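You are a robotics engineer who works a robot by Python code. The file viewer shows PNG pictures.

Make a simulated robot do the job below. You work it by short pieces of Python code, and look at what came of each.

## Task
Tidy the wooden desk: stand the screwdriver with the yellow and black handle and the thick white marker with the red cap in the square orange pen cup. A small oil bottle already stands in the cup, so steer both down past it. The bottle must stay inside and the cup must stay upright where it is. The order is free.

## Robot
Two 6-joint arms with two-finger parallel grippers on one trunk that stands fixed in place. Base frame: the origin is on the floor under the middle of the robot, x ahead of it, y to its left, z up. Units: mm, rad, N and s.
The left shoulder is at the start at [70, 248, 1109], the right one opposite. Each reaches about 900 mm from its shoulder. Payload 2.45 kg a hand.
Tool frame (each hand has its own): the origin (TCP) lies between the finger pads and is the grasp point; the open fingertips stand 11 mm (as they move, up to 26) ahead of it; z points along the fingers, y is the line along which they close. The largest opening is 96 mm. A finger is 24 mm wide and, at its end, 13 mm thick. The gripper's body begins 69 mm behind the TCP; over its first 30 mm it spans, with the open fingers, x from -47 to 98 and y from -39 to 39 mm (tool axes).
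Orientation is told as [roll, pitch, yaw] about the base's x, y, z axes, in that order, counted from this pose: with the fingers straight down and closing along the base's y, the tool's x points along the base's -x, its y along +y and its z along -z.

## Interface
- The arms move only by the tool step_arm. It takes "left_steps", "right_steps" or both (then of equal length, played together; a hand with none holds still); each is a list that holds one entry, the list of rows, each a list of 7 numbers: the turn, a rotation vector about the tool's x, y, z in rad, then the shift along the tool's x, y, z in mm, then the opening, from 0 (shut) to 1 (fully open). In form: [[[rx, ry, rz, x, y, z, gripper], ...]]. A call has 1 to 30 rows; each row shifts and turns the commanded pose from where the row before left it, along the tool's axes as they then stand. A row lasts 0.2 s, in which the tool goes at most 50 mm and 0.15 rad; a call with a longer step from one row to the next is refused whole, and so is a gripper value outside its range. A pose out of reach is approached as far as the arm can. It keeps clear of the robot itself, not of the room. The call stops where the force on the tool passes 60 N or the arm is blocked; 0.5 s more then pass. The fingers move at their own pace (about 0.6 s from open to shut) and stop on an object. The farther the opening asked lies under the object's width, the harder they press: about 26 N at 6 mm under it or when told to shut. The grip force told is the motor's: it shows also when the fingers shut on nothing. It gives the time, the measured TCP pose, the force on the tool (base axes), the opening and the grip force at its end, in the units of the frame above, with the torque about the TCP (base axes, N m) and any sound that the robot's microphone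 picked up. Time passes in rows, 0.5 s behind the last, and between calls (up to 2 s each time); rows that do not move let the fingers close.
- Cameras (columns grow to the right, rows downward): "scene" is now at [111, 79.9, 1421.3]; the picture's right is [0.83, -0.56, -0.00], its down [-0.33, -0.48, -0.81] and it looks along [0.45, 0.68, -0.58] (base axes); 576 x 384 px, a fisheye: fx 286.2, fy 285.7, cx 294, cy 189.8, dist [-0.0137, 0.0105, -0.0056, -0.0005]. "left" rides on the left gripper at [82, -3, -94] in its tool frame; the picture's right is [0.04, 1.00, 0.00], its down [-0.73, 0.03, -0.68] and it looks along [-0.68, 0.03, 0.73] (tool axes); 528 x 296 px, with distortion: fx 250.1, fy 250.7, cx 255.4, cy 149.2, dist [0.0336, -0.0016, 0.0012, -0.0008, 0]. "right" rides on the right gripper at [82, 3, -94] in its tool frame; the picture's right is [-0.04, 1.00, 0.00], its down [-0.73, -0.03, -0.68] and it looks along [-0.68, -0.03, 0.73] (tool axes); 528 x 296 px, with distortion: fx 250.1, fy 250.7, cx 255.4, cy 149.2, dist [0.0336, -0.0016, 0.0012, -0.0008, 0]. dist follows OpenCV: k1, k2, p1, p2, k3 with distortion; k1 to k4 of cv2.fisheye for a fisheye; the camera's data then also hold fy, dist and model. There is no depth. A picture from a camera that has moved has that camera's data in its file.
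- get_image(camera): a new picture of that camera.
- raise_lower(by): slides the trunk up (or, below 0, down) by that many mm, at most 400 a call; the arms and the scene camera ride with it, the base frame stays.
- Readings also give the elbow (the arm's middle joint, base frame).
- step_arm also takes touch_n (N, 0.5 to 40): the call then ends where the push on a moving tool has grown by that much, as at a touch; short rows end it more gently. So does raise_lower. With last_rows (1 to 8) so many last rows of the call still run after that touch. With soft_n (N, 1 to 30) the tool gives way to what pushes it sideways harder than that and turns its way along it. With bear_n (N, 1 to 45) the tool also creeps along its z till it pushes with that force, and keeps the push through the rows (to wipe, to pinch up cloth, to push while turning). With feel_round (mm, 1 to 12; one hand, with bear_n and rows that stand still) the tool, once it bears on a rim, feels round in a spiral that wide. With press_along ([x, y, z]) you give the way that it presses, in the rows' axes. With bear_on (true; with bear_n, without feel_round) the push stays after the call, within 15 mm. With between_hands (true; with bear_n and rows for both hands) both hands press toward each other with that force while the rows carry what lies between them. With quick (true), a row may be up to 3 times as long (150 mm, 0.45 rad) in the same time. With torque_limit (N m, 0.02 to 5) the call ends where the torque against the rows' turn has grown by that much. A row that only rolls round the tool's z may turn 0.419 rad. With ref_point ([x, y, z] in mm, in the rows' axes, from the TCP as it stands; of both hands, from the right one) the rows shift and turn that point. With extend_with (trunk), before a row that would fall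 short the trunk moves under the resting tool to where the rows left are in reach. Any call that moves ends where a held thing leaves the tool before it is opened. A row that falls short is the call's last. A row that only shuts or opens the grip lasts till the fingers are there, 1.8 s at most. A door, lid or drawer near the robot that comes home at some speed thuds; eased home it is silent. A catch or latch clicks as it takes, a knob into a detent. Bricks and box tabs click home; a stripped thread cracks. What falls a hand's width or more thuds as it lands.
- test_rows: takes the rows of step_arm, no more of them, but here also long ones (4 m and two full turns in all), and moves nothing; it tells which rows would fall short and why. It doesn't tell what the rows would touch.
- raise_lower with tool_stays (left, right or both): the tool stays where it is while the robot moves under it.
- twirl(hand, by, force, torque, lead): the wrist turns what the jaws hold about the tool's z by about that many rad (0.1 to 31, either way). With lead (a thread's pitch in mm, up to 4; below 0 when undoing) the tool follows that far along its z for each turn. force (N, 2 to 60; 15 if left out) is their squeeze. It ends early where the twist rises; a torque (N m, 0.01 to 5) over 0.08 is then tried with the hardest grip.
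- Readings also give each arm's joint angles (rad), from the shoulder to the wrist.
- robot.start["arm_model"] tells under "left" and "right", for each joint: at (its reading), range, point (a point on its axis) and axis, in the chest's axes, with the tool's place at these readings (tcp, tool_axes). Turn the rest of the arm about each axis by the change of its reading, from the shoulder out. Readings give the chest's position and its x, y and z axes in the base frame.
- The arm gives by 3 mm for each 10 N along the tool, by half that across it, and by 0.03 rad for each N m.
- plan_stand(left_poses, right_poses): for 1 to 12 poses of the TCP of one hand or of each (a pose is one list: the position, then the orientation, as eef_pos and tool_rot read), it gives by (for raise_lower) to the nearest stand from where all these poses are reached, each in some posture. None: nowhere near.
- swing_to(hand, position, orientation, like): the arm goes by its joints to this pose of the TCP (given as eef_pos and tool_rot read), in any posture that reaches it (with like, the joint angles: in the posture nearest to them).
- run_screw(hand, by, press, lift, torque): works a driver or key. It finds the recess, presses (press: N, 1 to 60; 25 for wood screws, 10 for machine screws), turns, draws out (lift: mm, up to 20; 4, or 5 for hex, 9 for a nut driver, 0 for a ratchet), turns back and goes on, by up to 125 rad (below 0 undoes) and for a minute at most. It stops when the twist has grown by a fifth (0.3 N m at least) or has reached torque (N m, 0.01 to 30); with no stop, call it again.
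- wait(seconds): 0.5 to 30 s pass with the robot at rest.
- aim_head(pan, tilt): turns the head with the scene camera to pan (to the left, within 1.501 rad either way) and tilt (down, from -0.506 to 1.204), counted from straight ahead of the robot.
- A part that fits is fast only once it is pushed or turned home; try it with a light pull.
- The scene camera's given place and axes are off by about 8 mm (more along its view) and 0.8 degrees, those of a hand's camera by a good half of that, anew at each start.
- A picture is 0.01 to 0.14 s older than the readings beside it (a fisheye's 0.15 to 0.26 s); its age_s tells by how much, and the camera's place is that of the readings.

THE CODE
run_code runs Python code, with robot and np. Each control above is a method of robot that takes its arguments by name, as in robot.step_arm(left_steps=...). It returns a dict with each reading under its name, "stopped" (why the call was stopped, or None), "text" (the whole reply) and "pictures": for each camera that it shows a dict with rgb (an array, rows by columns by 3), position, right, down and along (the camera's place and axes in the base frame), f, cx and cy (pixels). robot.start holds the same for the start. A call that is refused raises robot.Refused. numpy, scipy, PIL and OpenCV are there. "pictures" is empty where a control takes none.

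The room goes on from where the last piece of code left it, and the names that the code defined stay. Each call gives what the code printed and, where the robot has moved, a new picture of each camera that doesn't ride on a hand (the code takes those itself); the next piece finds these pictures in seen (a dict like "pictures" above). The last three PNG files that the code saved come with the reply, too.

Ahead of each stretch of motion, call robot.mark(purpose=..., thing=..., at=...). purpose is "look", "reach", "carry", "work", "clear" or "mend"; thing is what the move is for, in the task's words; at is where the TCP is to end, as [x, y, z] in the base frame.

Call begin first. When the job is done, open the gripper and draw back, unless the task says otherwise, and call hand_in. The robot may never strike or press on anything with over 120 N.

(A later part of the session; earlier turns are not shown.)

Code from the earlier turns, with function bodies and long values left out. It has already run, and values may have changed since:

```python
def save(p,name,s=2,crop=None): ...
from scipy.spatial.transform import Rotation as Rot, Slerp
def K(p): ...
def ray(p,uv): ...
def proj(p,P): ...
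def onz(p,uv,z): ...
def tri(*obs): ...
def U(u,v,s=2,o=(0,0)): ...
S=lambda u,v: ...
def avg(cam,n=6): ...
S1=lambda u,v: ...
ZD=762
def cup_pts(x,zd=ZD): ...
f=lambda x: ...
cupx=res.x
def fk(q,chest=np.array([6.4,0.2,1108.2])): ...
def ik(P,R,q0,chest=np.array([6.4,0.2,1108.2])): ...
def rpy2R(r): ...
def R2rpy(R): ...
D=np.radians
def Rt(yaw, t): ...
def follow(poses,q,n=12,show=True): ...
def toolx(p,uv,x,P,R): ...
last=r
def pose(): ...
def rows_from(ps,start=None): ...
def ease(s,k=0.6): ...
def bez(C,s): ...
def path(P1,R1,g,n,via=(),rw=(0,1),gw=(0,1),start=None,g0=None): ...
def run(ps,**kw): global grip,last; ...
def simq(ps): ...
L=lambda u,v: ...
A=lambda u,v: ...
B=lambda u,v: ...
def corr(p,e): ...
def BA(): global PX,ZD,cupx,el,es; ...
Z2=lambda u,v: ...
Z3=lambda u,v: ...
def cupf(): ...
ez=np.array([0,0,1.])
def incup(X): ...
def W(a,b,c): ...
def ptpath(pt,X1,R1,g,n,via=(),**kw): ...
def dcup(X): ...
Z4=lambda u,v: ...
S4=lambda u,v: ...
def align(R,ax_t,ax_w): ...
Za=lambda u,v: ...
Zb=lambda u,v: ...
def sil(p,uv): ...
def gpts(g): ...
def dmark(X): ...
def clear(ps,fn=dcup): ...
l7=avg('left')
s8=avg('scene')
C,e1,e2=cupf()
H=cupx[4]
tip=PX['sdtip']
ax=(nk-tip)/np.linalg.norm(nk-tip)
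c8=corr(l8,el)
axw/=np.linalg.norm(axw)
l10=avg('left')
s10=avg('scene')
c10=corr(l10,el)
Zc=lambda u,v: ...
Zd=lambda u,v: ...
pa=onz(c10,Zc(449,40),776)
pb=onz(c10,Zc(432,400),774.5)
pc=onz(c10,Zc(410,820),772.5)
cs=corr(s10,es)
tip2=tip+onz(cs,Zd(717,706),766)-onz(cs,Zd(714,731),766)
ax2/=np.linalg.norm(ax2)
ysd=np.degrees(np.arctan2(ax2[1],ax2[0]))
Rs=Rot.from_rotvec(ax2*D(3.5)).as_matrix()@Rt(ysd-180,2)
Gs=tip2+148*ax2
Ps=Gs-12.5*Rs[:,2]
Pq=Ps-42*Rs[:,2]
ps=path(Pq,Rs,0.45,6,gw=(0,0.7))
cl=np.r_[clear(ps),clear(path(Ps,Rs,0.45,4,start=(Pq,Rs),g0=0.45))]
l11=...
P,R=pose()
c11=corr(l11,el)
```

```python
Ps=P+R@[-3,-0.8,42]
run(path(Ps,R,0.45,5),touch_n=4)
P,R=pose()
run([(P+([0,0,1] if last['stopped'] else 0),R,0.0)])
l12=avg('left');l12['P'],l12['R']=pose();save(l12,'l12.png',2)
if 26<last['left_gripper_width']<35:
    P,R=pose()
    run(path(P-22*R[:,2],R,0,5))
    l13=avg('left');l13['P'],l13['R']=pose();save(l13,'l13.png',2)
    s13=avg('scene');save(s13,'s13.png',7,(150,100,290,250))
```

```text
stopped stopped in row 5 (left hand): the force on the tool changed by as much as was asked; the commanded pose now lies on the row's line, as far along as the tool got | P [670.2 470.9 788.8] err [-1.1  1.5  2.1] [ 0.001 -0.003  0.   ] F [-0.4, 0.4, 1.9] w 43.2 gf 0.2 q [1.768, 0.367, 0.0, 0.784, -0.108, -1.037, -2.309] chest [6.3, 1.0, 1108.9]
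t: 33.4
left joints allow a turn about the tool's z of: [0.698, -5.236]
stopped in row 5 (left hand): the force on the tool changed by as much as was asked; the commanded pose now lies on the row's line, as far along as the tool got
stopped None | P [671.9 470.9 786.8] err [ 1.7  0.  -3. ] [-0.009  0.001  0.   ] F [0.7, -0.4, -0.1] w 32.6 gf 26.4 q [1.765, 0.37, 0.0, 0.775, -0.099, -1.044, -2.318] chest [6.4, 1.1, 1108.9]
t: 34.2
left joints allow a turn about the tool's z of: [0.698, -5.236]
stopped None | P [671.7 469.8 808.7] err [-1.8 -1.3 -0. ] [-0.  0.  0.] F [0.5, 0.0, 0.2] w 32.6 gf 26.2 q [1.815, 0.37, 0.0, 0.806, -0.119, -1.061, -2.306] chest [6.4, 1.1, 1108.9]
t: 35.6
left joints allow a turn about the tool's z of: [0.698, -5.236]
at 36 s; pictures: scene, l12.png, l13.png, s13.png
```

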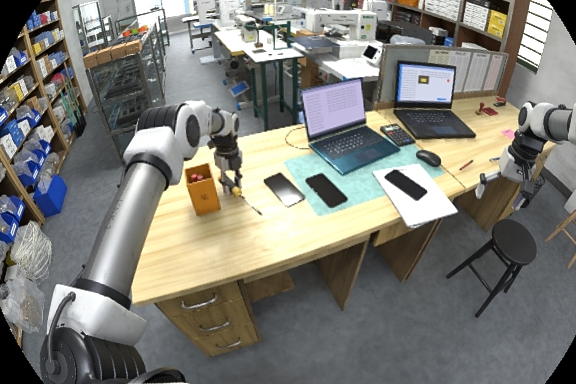

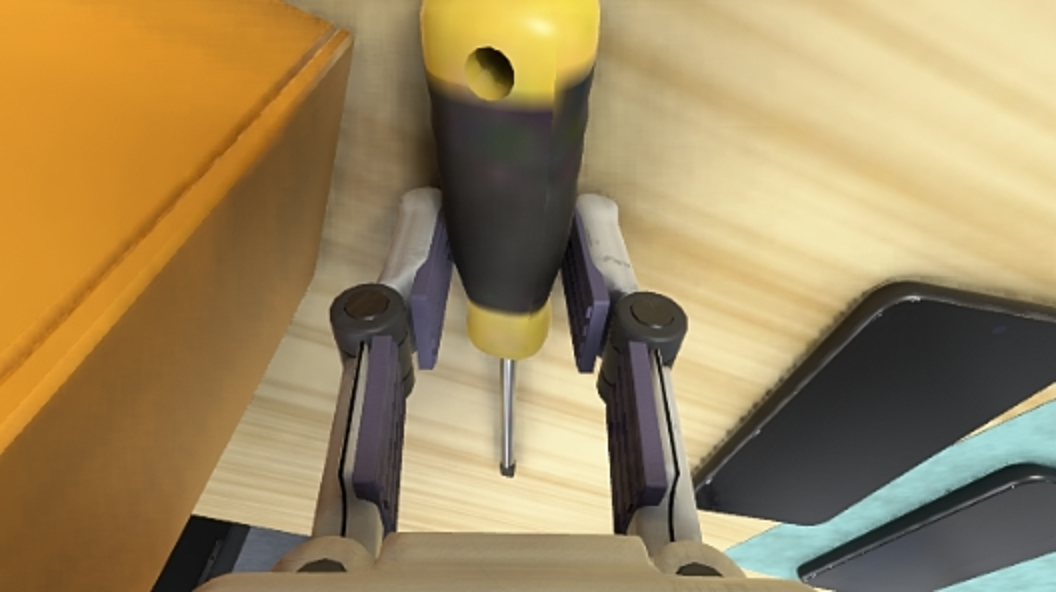

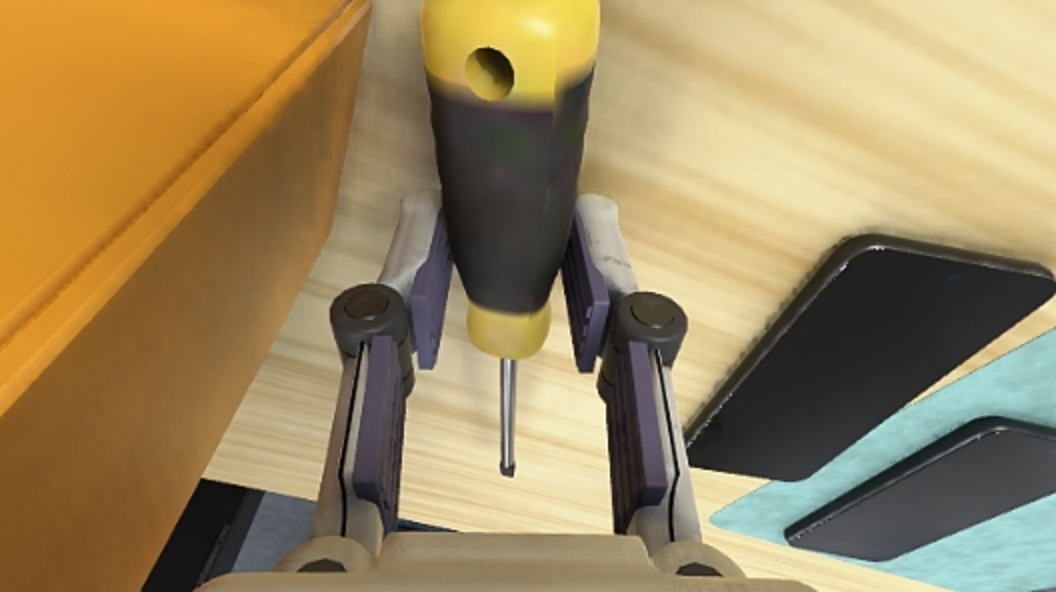

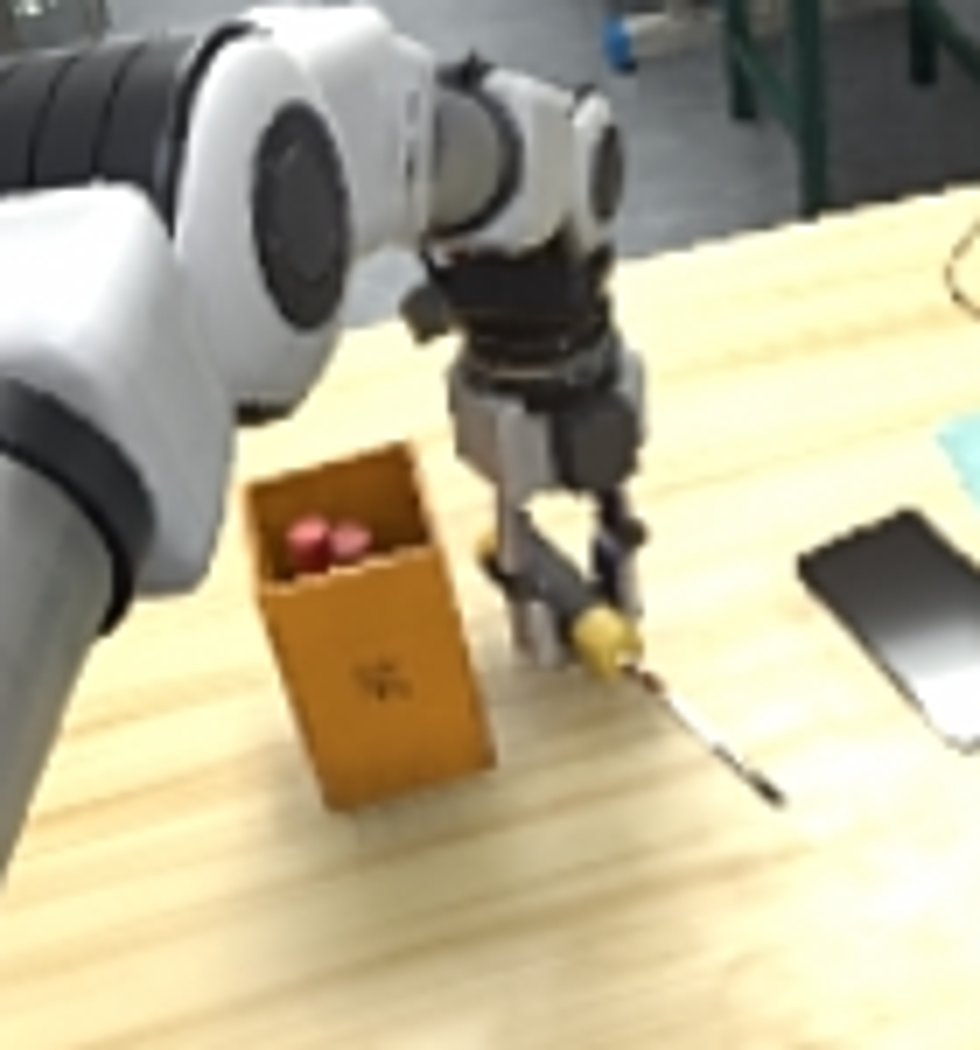

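```python
P,R=pose();c13=corr(l13,el)
t0=l12['R'].T@(onz(c11,L(748,617),766)-l12['P']);tip_t=toolx(c13,U(507,476),t0[0],P,R);print(t0,tip_t)
mid_t=np.array([3,0,12.3]);ax_t=(mid_t-tip_t)/np.linalg.norm(mid_t-tip_t)
mk=tri((c10,L(150,285)),(corr(l7,el),U(392,290,4,(160,85))),(corr(s10,es),S4(308,530)));print('marker top',incup(mk[0]),mk[1])
MK=incup(mk[0])
def dmark(X):
    a=incup(X);return np.hypot(max(np.hypot(a[0]-MK[0],a[1]-MK[1])-10,0),max(a[2]-MK[2],0))
Rj=align(Rt(-76,-85),ax_t,axw)
Pj=W(-21,-21,H+25)-Rj@tip_t;Pfin=W(-12,-11.5,3)-Rj@tip_t
print('final clearances',clear([(Pfin,Rj,0.34),(Pfin,Rj,0.5)]),clear([(Pfin,Rj,0.34),(Pfin,Rj,0.5)],dmark))
ps=path(Pj,Rj,0,26,via=[P-130*R[:,2],Pj+[60,-35,10]],rw=(0.2,1))
cl=clear(ps);c2_=np.round([min(dcup(p_+R_@(tip_t+s*ax_t))-(3 if s<110 else 16) for s in range(0,221,10)) for p_,R_,g in ps]);print(cl,c2_)
tt=robot.test_rows(left_steps=rows_from(ps+[(Pfin,Rj,0)]))['text'];print(tt)
if cl.min()>=4 and c2_.min()>12 and 'every row' in tt:
    robot.mark(purpose="carry",thing="screwdriver with the yellow and black handle",at=[float(v) for v in Pfin])
    run(ps)
    l14=avg('left');l14['P'],l14['R']=pose();save(l14,'l14.png',2);save(l14,'l14z.png',8,(185,150,320,280))
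    s14=avg('scene');save(s14,'s14.png',7,(150,100,290,250))
    print(incup(l14['P']+l14['R']@tip_t))
```

```text
[-149.388    2.099   26.566] [-149.388    5.788   25.977]
marker top [-19.285   9.17  138.042] [2.9, 6.8, 3.9]
final clearances [9. 8.] [ 7. 10.]
[  6.   7.  16.  22.  23.  25.  30.  29.  32.  44.  58.  70.  83.  95. 107. 117. 126. 134. 141. 146. 151. 154. 157. 155. 150. 145.] [22. 23. 23. 24. 24. 24. 24. 25. 35. 49. 62. 71. 78. 84. 90. 90. 84. 74. 62. 49. 36. 27. 21. 21. 21. 22.]
every row is in reach
stopped None | P [ 603.8  472.5 1065.7] err [-0.3 -1.4  0.8] [ 0.002 -0.001 -0.001] F [0.5, 0.0, -1.2] w 32.6 gf 25.7 q [2.093, 0.049, 0.0, 1.323, -1.447, -1.74, -0.768] chest [6.5, 0.5, 1108.9]
t: 41.2
left joints allow a turn about the tool's z of: [2.094, -3.665]
[-21.887 -21.684 156.24 ]
at 41 s; pictures: scene, l14.png, l14z.png, s14.png
```

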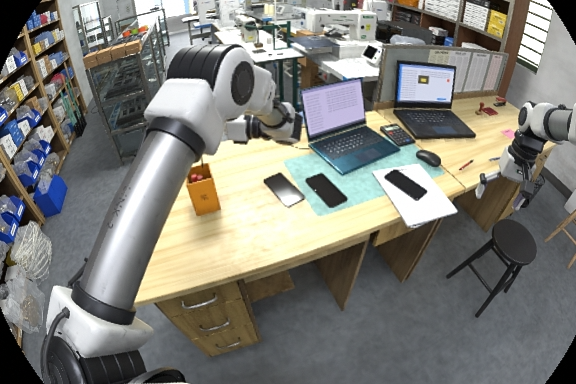

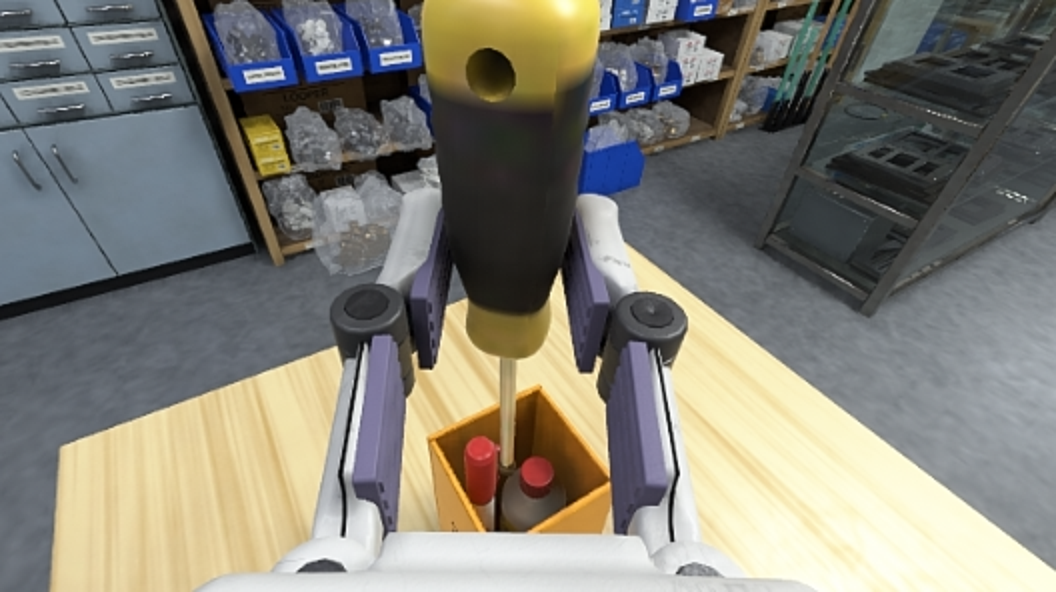

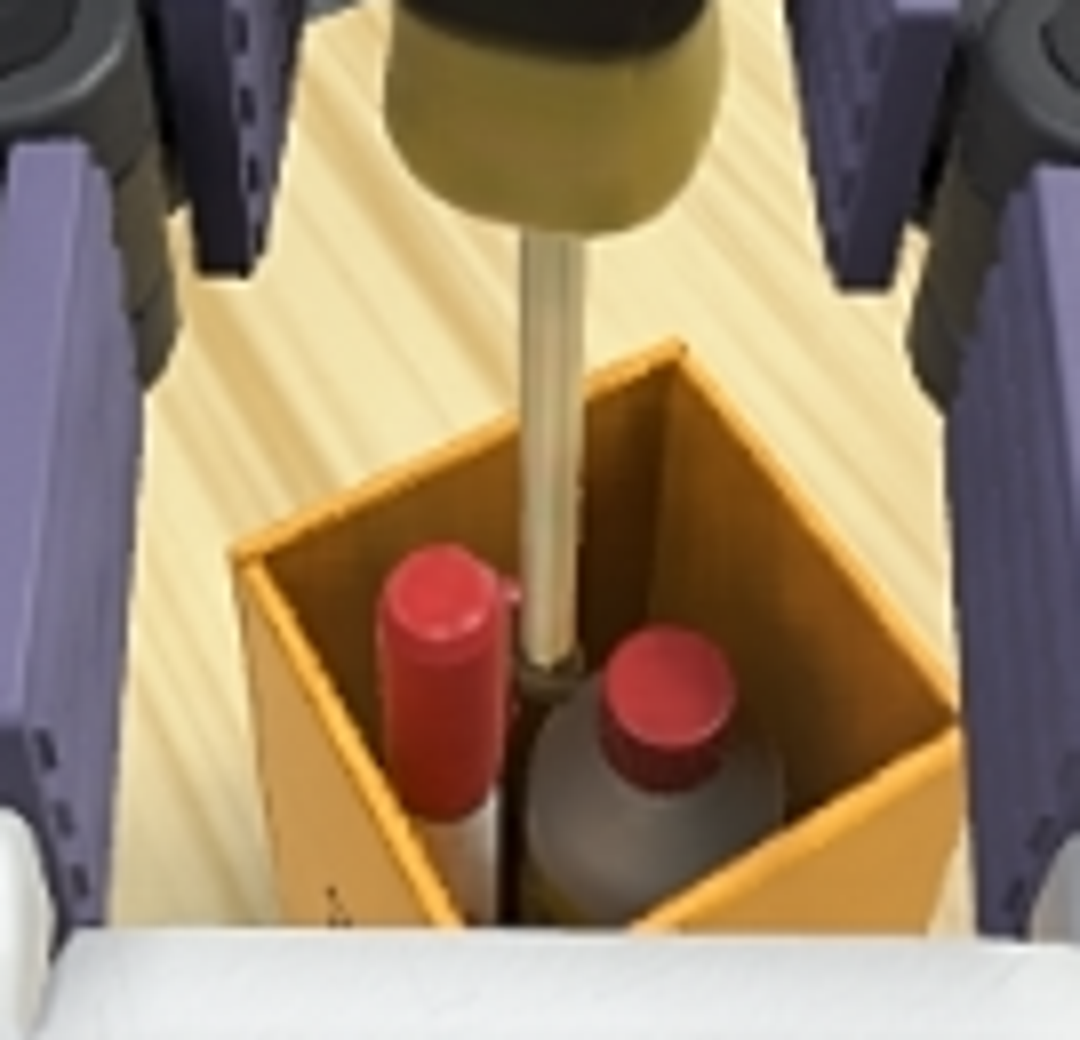

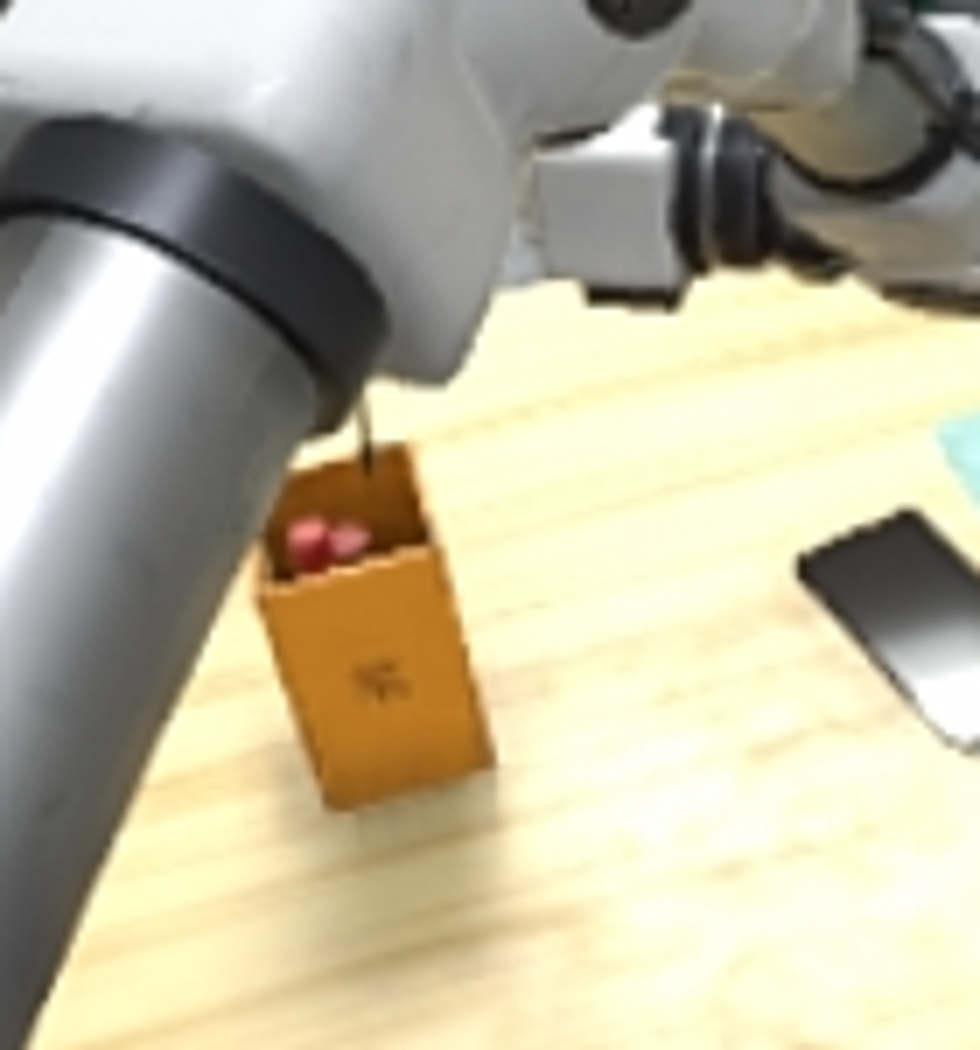

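```python
Ze=lambda u,v:U(u,v,8,(185,150));c14=corr(l14,el)
X,e_=tri((c14,Ze(547,698)),(corr(s14,es),S4(369,477)));print('tip',incup(X),e_)
for n,uv,h in [('nl',(229,556),H),('fl',(683,336),H),('marker',(440,595),139),('bcap',(670,685),105)]:print(n,incup(onz(c14,Ze(*uv),ZD+h)).round(1))
a=incup(X)
if abs(a[0]+21)<7 and abs(a[1]+21)<7:
    ps=ptpath(tip_t,W(-14.5,-14,32),Rj,0,9)
    run(ps)
    l15=avg('left');l15['P'],l15['R']=pose();save(l15,'l15.png',3)
    s15=avg('scene');save(s15,'s15.png',7,(150,100,290,250))
    print([incup(l15['P']+l15['R']@(tip_t+s*ax_t)).round(1) for s in(0,115,150)])
```

```text
tip [-19.295 -17.262 157.631] [0.1, 0.1]
nl [-39.8  37.9 130.4]
fl [ 40.7  38.6 130.4]
marker [-18.7  12.1 139. ]
bcap [ 14.4  -0.7 105. ]
stopped None | P [604.3 482.5 940.9] err [ 0.5 -0.9 -0.6] [ 0.001 -0.001 -0.   ] F [-0.2, -0.5, -1.4] w 32.6 gf 26.0 q [1.827, 0.065, 0.0, 1.19, -1.438, -1.703, -0.637] chest [6.5, 0.5, 1108.9]
t: 43.3
left joints allow a turn about the tool's z of: [2.269, -3.665]
[array([-14.6, -15. ,  31.4]), array([-22.9, -23.6, 145.8]), array([-25.4, -26.3, 180.6])]
at 43 s; pictures: scene, l15.png, s15.png
```

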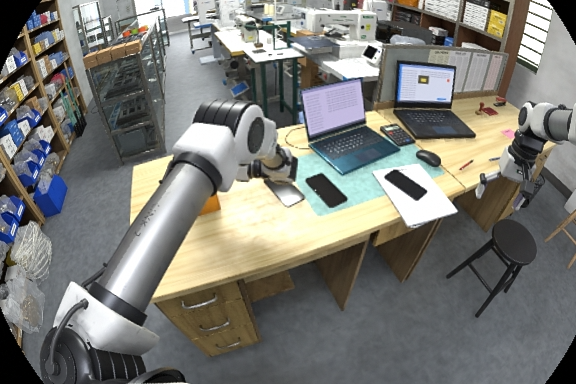

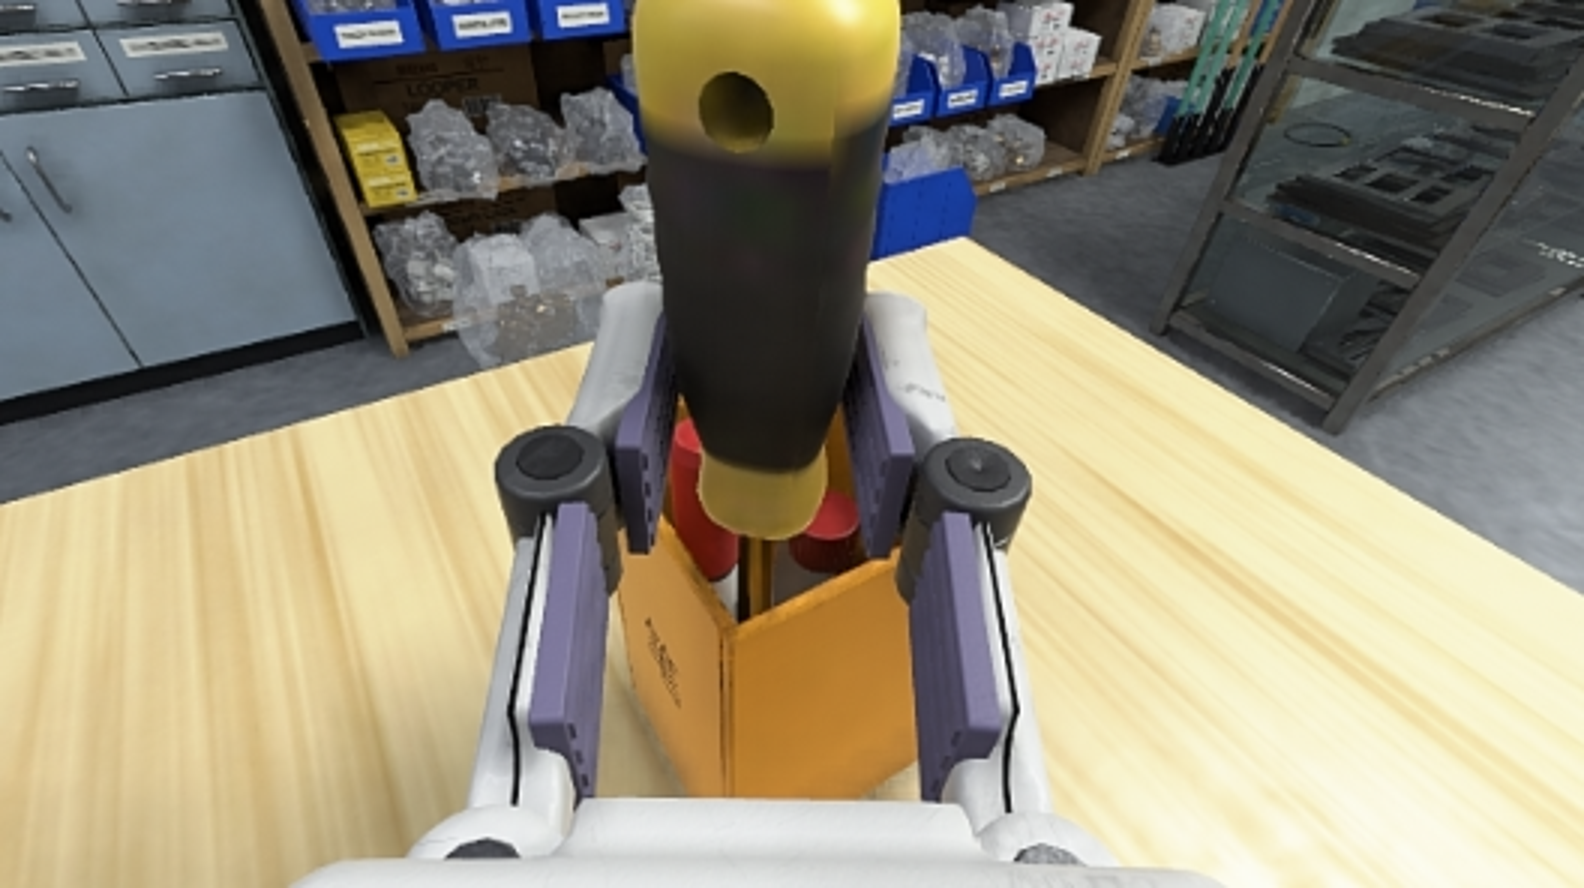

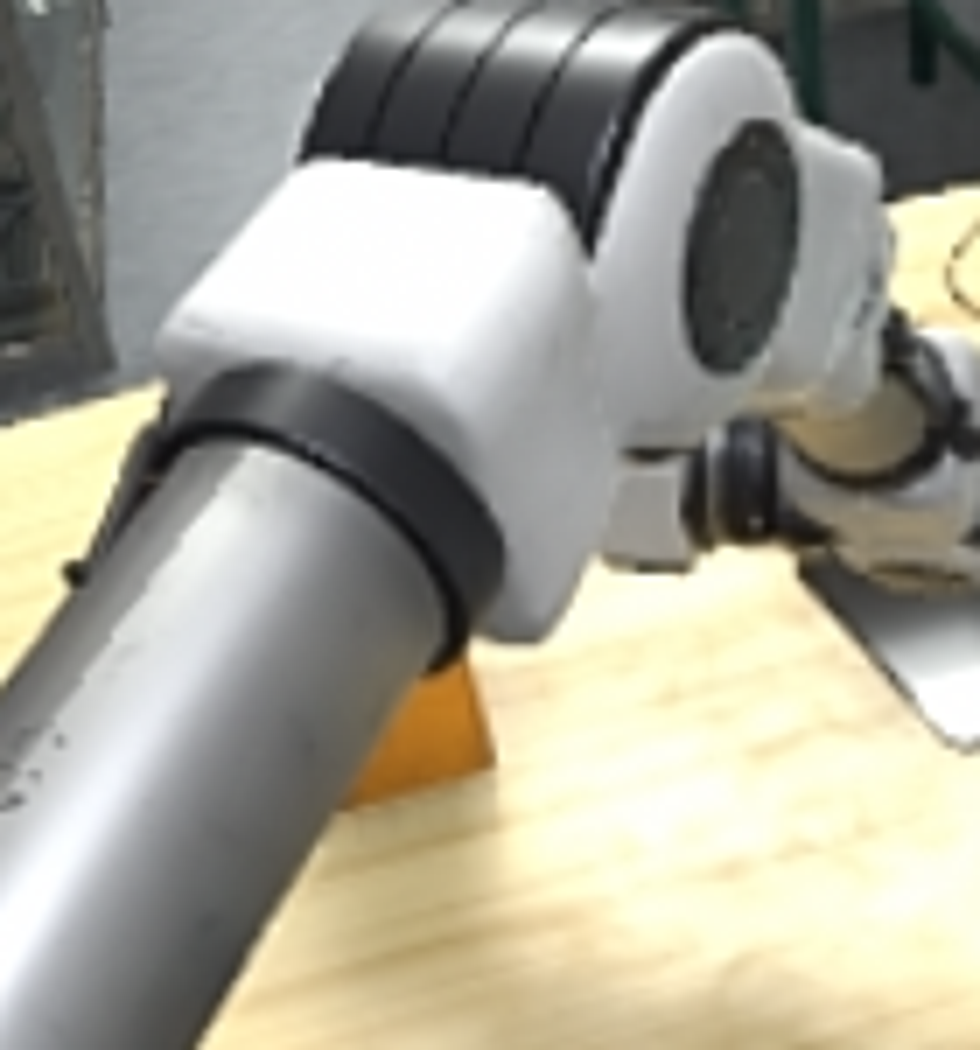

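```python
c15=corr(l15,el);print([incup(onz(c15,L(*uv),ZD+H)).round(1) for uv in[(738,625),(868,561),(668,520)]])
Rk=align(pose()[1],ax_t,-7.5*e1-7.5*e2+126*ez)
ps=ptpath(tip_t,W(-13,-13,-1),Rk,0,10,via=[W(-13,-13,27),W(-13,-13,12)],rw=(0,0.35))
run(ps,touch_n=2.5)
l16=avg('left');l16['P'],l16['R']=pose();save(l16,'l16.png',3)
print([incup(l16['P']+l16['R']@(tip_t+s*ax_t)).round(1) for s in(0,115,150)],last['left_wrist_torque'])
```

```text
[array([-36.8, -37.1, 130.4]), array([ -2.5, -36.8, 130.4]), array([-36.7,  -3.1, 130.4])]
stopped None | P [603.  488.3 911.3] err [-0.7  0.2  2.3] [ 0.004 -0.004  0.001] F [-0.2, 0.3, -0.4] w 32.6 gf 25.8 q [1.763, 0.075, 0.0, 1.141, -1.433, -1.679, -0.621] chest [6.4, 0.5, 1108.9]
t: 45.7
left joints allow a turn about the tool's z of: [2.269, -3.491]
[array([-12.6, -12.3,   1.4]), array([-20. , -19.2, 115.9]), array([-22.3, -21.2, 150.8])] [0.03, 0.01, 0.0]
at 46 s; pictures: scene, l16.png
```

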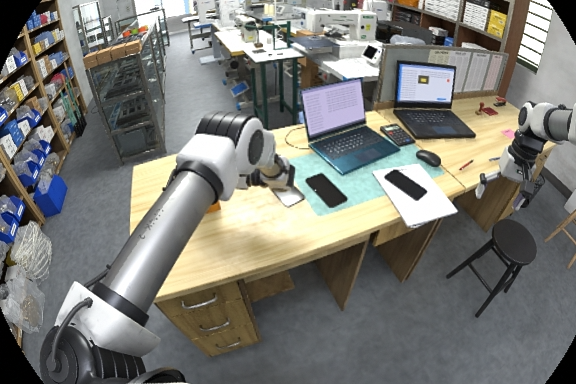

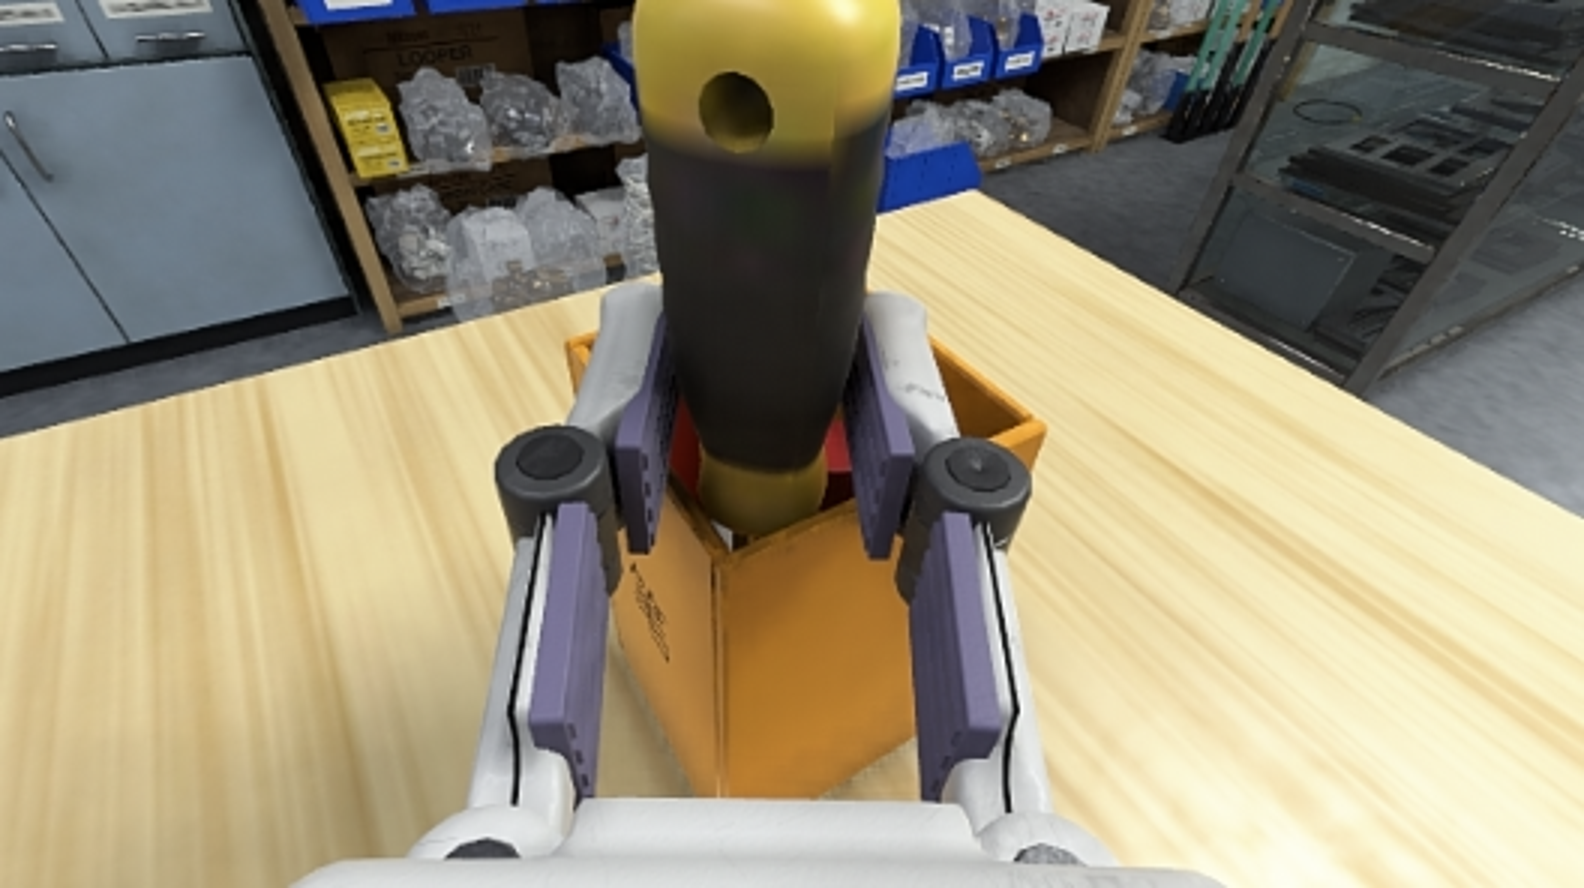

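```python
P,R=pose()
run([(P-[0,0,k*1.0],R,0) for k in(1,2,3,4)],touch_n=2.0)
l17=avg('left');l17['P'],l17['R']=pose();save(l17,'l17.png',2)
print([incup(l17['P']+l17['R']@(tip_t+s*ax_t)).round(1) for s in(0,115,150)],last['left_wrist_torque'])
```

```text
stopped stopped in row 3 (left hand): the force on the tool changed by as much as was asked; the commanded pose now lies on the row's line, as far along as the tool got | P [603.5 488.  911.2] err [ 0.5 -0.3  3.9] [0.001 0.003 0.001] F [-0.3, 0.1, 0.5] w 32.6 gf 25.5 q [1.761, 0.075, 0.0, 1.136, -1.433, -1.681, -0.627] chest [6.2, 0.3, 1108.9]
t: 46.8
left joints allow a turn about the tool's z of: [2.269, -3.491]
stopped in row 3 (left hand): the force on the tool changed by as much as was asked; the commanded pose now lies on the row's line, as far along as the tool got
[array([-12.7, -12.5,   1.3]), array([-19.9, -19.6, 115.8]), array([-22.1, -21.8, 150.7])] [0.04, 0.04, 0.03]
at 47 s; pictures: scene, l17.png
```

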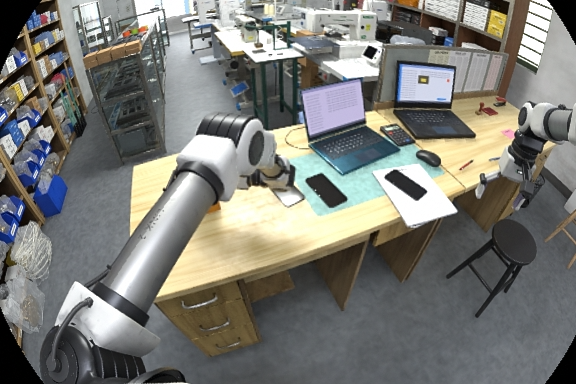

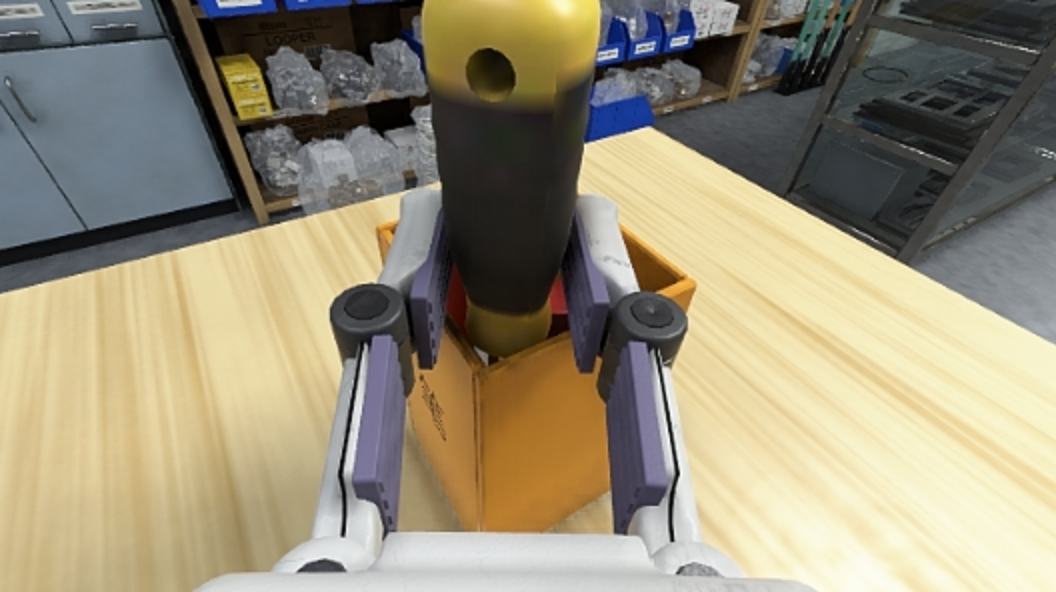

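```python
P,R=pose();Pout=P-95*R[:,2]+[25,0,115]
robot.mark(purpose="clear",thing="screwdriver with the yellow and black handle",at=[float(v) for v in Pout])
run([(P,R,0.40),(P+[0,0,1],R,0.48),(P+[0,0,2],R,0.58)])
l18=avg('left');l18['P'],l18['R']=pose();save(l18,'l18.png',2)
```

```text
stopped None | P [603.3 489.7 912.7] err [-0.2  1.7 -0.5] [-0.001  0.004 -0.   ] F [1.2, 0.0, 0.8] w 55.3 gf 0.2 q [1.766, 0.077, 0.0, 1.143, -1.435, -1.679, -0.627] chest [6.3, 0.4, 1108.9]
t: 48.5
left joints allow a turn about the tool's z of: [2.269, -3.665]
at 48 s; pictures: scene, l18.png
```

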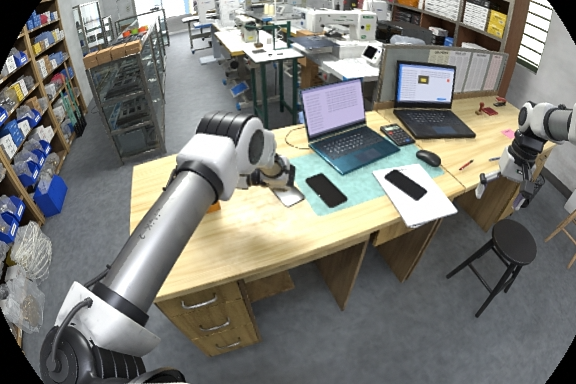

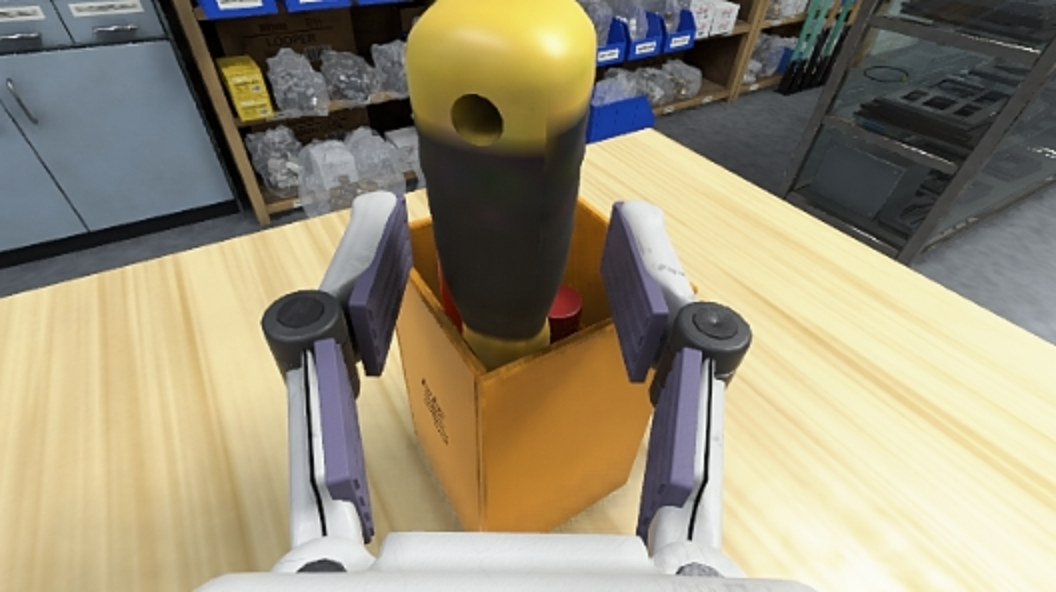

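```python
P,R=pose();Ro=Rt(-80,-55)
ps=path(Pout,Ro,1.0,10,via=[P-80*R[:,2]+[0,0,20]],rw=(0.25,1),gw=(0,0.6))
tt=robot.test_rows(left_steps=rows_from(ps))['text'];print(tt,clear(ps))
if 'every row' in tt:
    run(ps)
    l19=avg('left');l19['P'],l19['R']=pose();save(l19,'l19.png',3)
    s19=avg('scene');save(s19,'s19.png',7,(150,100,290,250))
```

```text
every row is in reach [ 11.  17.  31.  48.  62.  79.  95. 111. 124. 134.]
stopped None | P [ 653.1  395.7 1027.7] err [ 1.1 -0.2  1.1] [ 0.002 -0.005 -0.004] F [-0.2, -0.8, -0.1] w 95.6 gf 0.0 q [2.166, -0.037, 0.0, 1.175, -0.937, -1.377, -0.983] chest [6.0, -0.3, 1109.4]
t: 51.0
left joints allow a turn about the tool's z of: [1.92, -4.014]
at 51 s; pictures: scene, l19.png, s19.png
```

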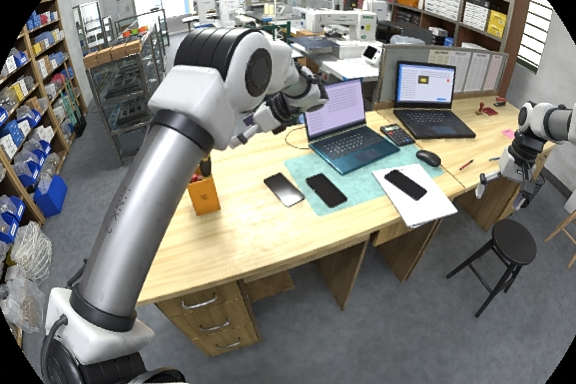

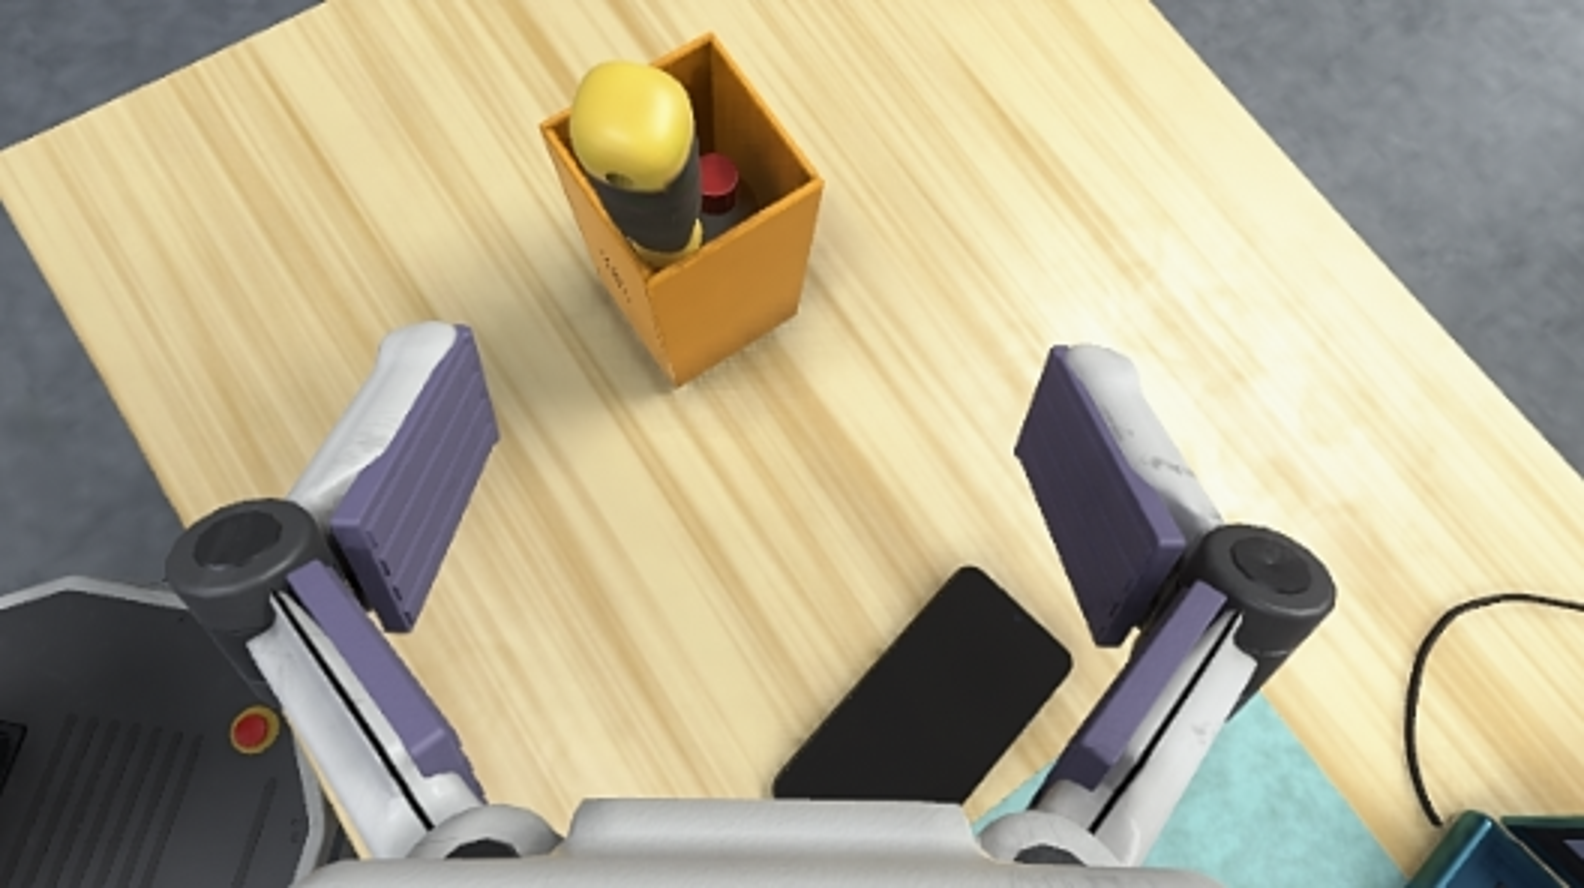

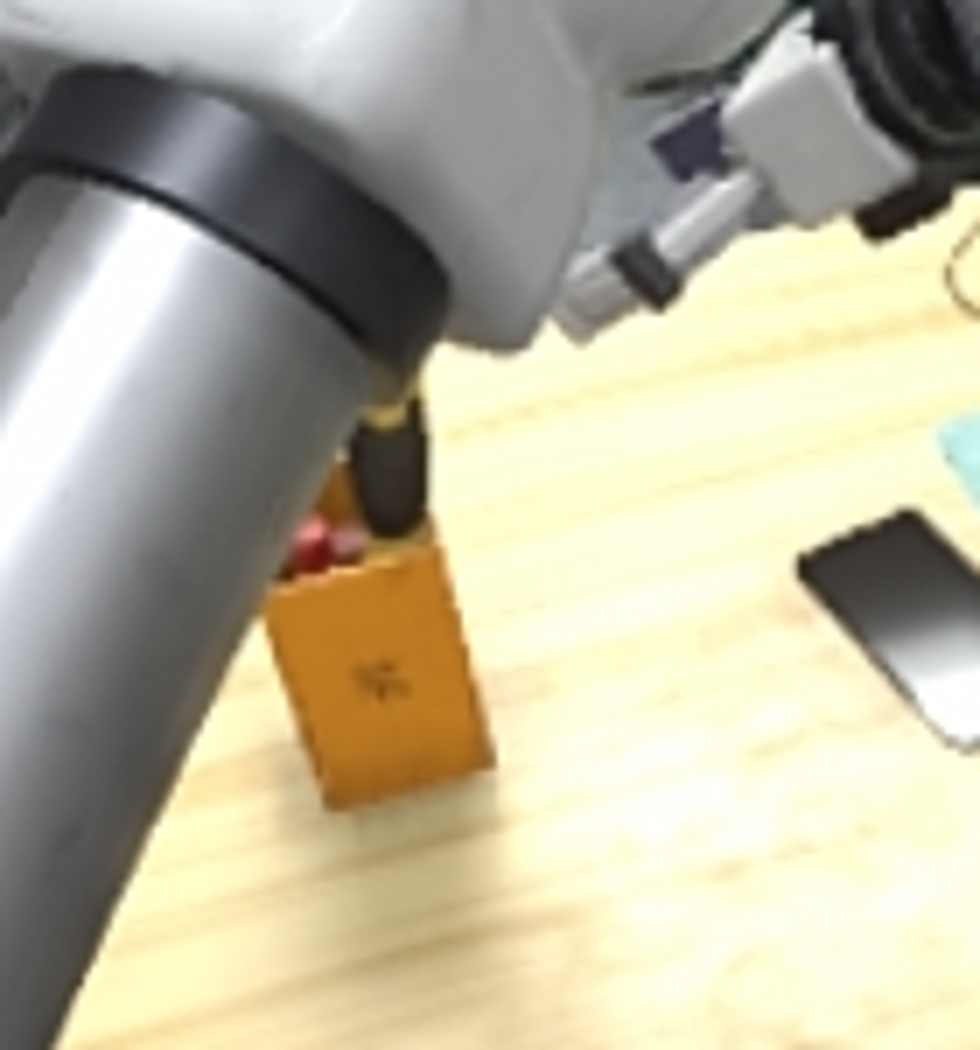

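```python
l20=avg('left');c20=corr(l20,el)
print(np.abs(l20['rgb'].astype(float)-l19['rgb'])[5:135,170:285].mean())
print([incup(onz(c20,L(*uv),ZD+H)).round(1) for uv in[(540,124),(711,32),(824,182),(648,286)]])
save(l20,'l20.png',6,(160,0,300,140))
```

```text
3.0683166109253066
[array([-39.7,  38.4, 130.4]), array([ 38.1,  38.5, 130.4]), array([ 39. , -39.5, 130.4]), array([-40.5, -39.4, 130.4])]
at 51 s; pictures: l20.png
```

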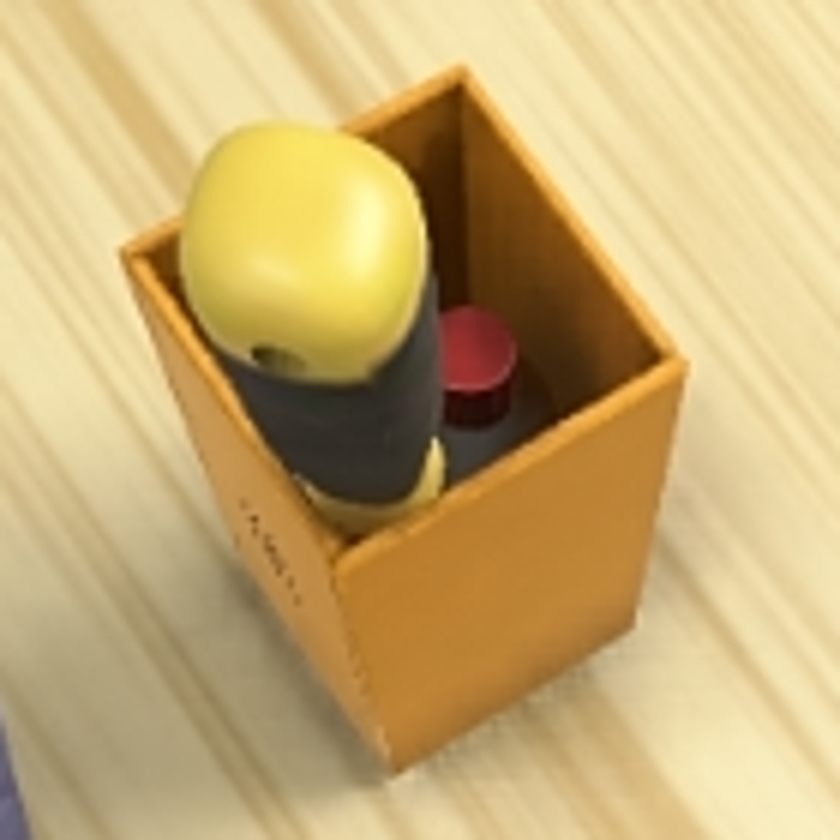

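Request:
hand_in()

```text
Handed in.
```

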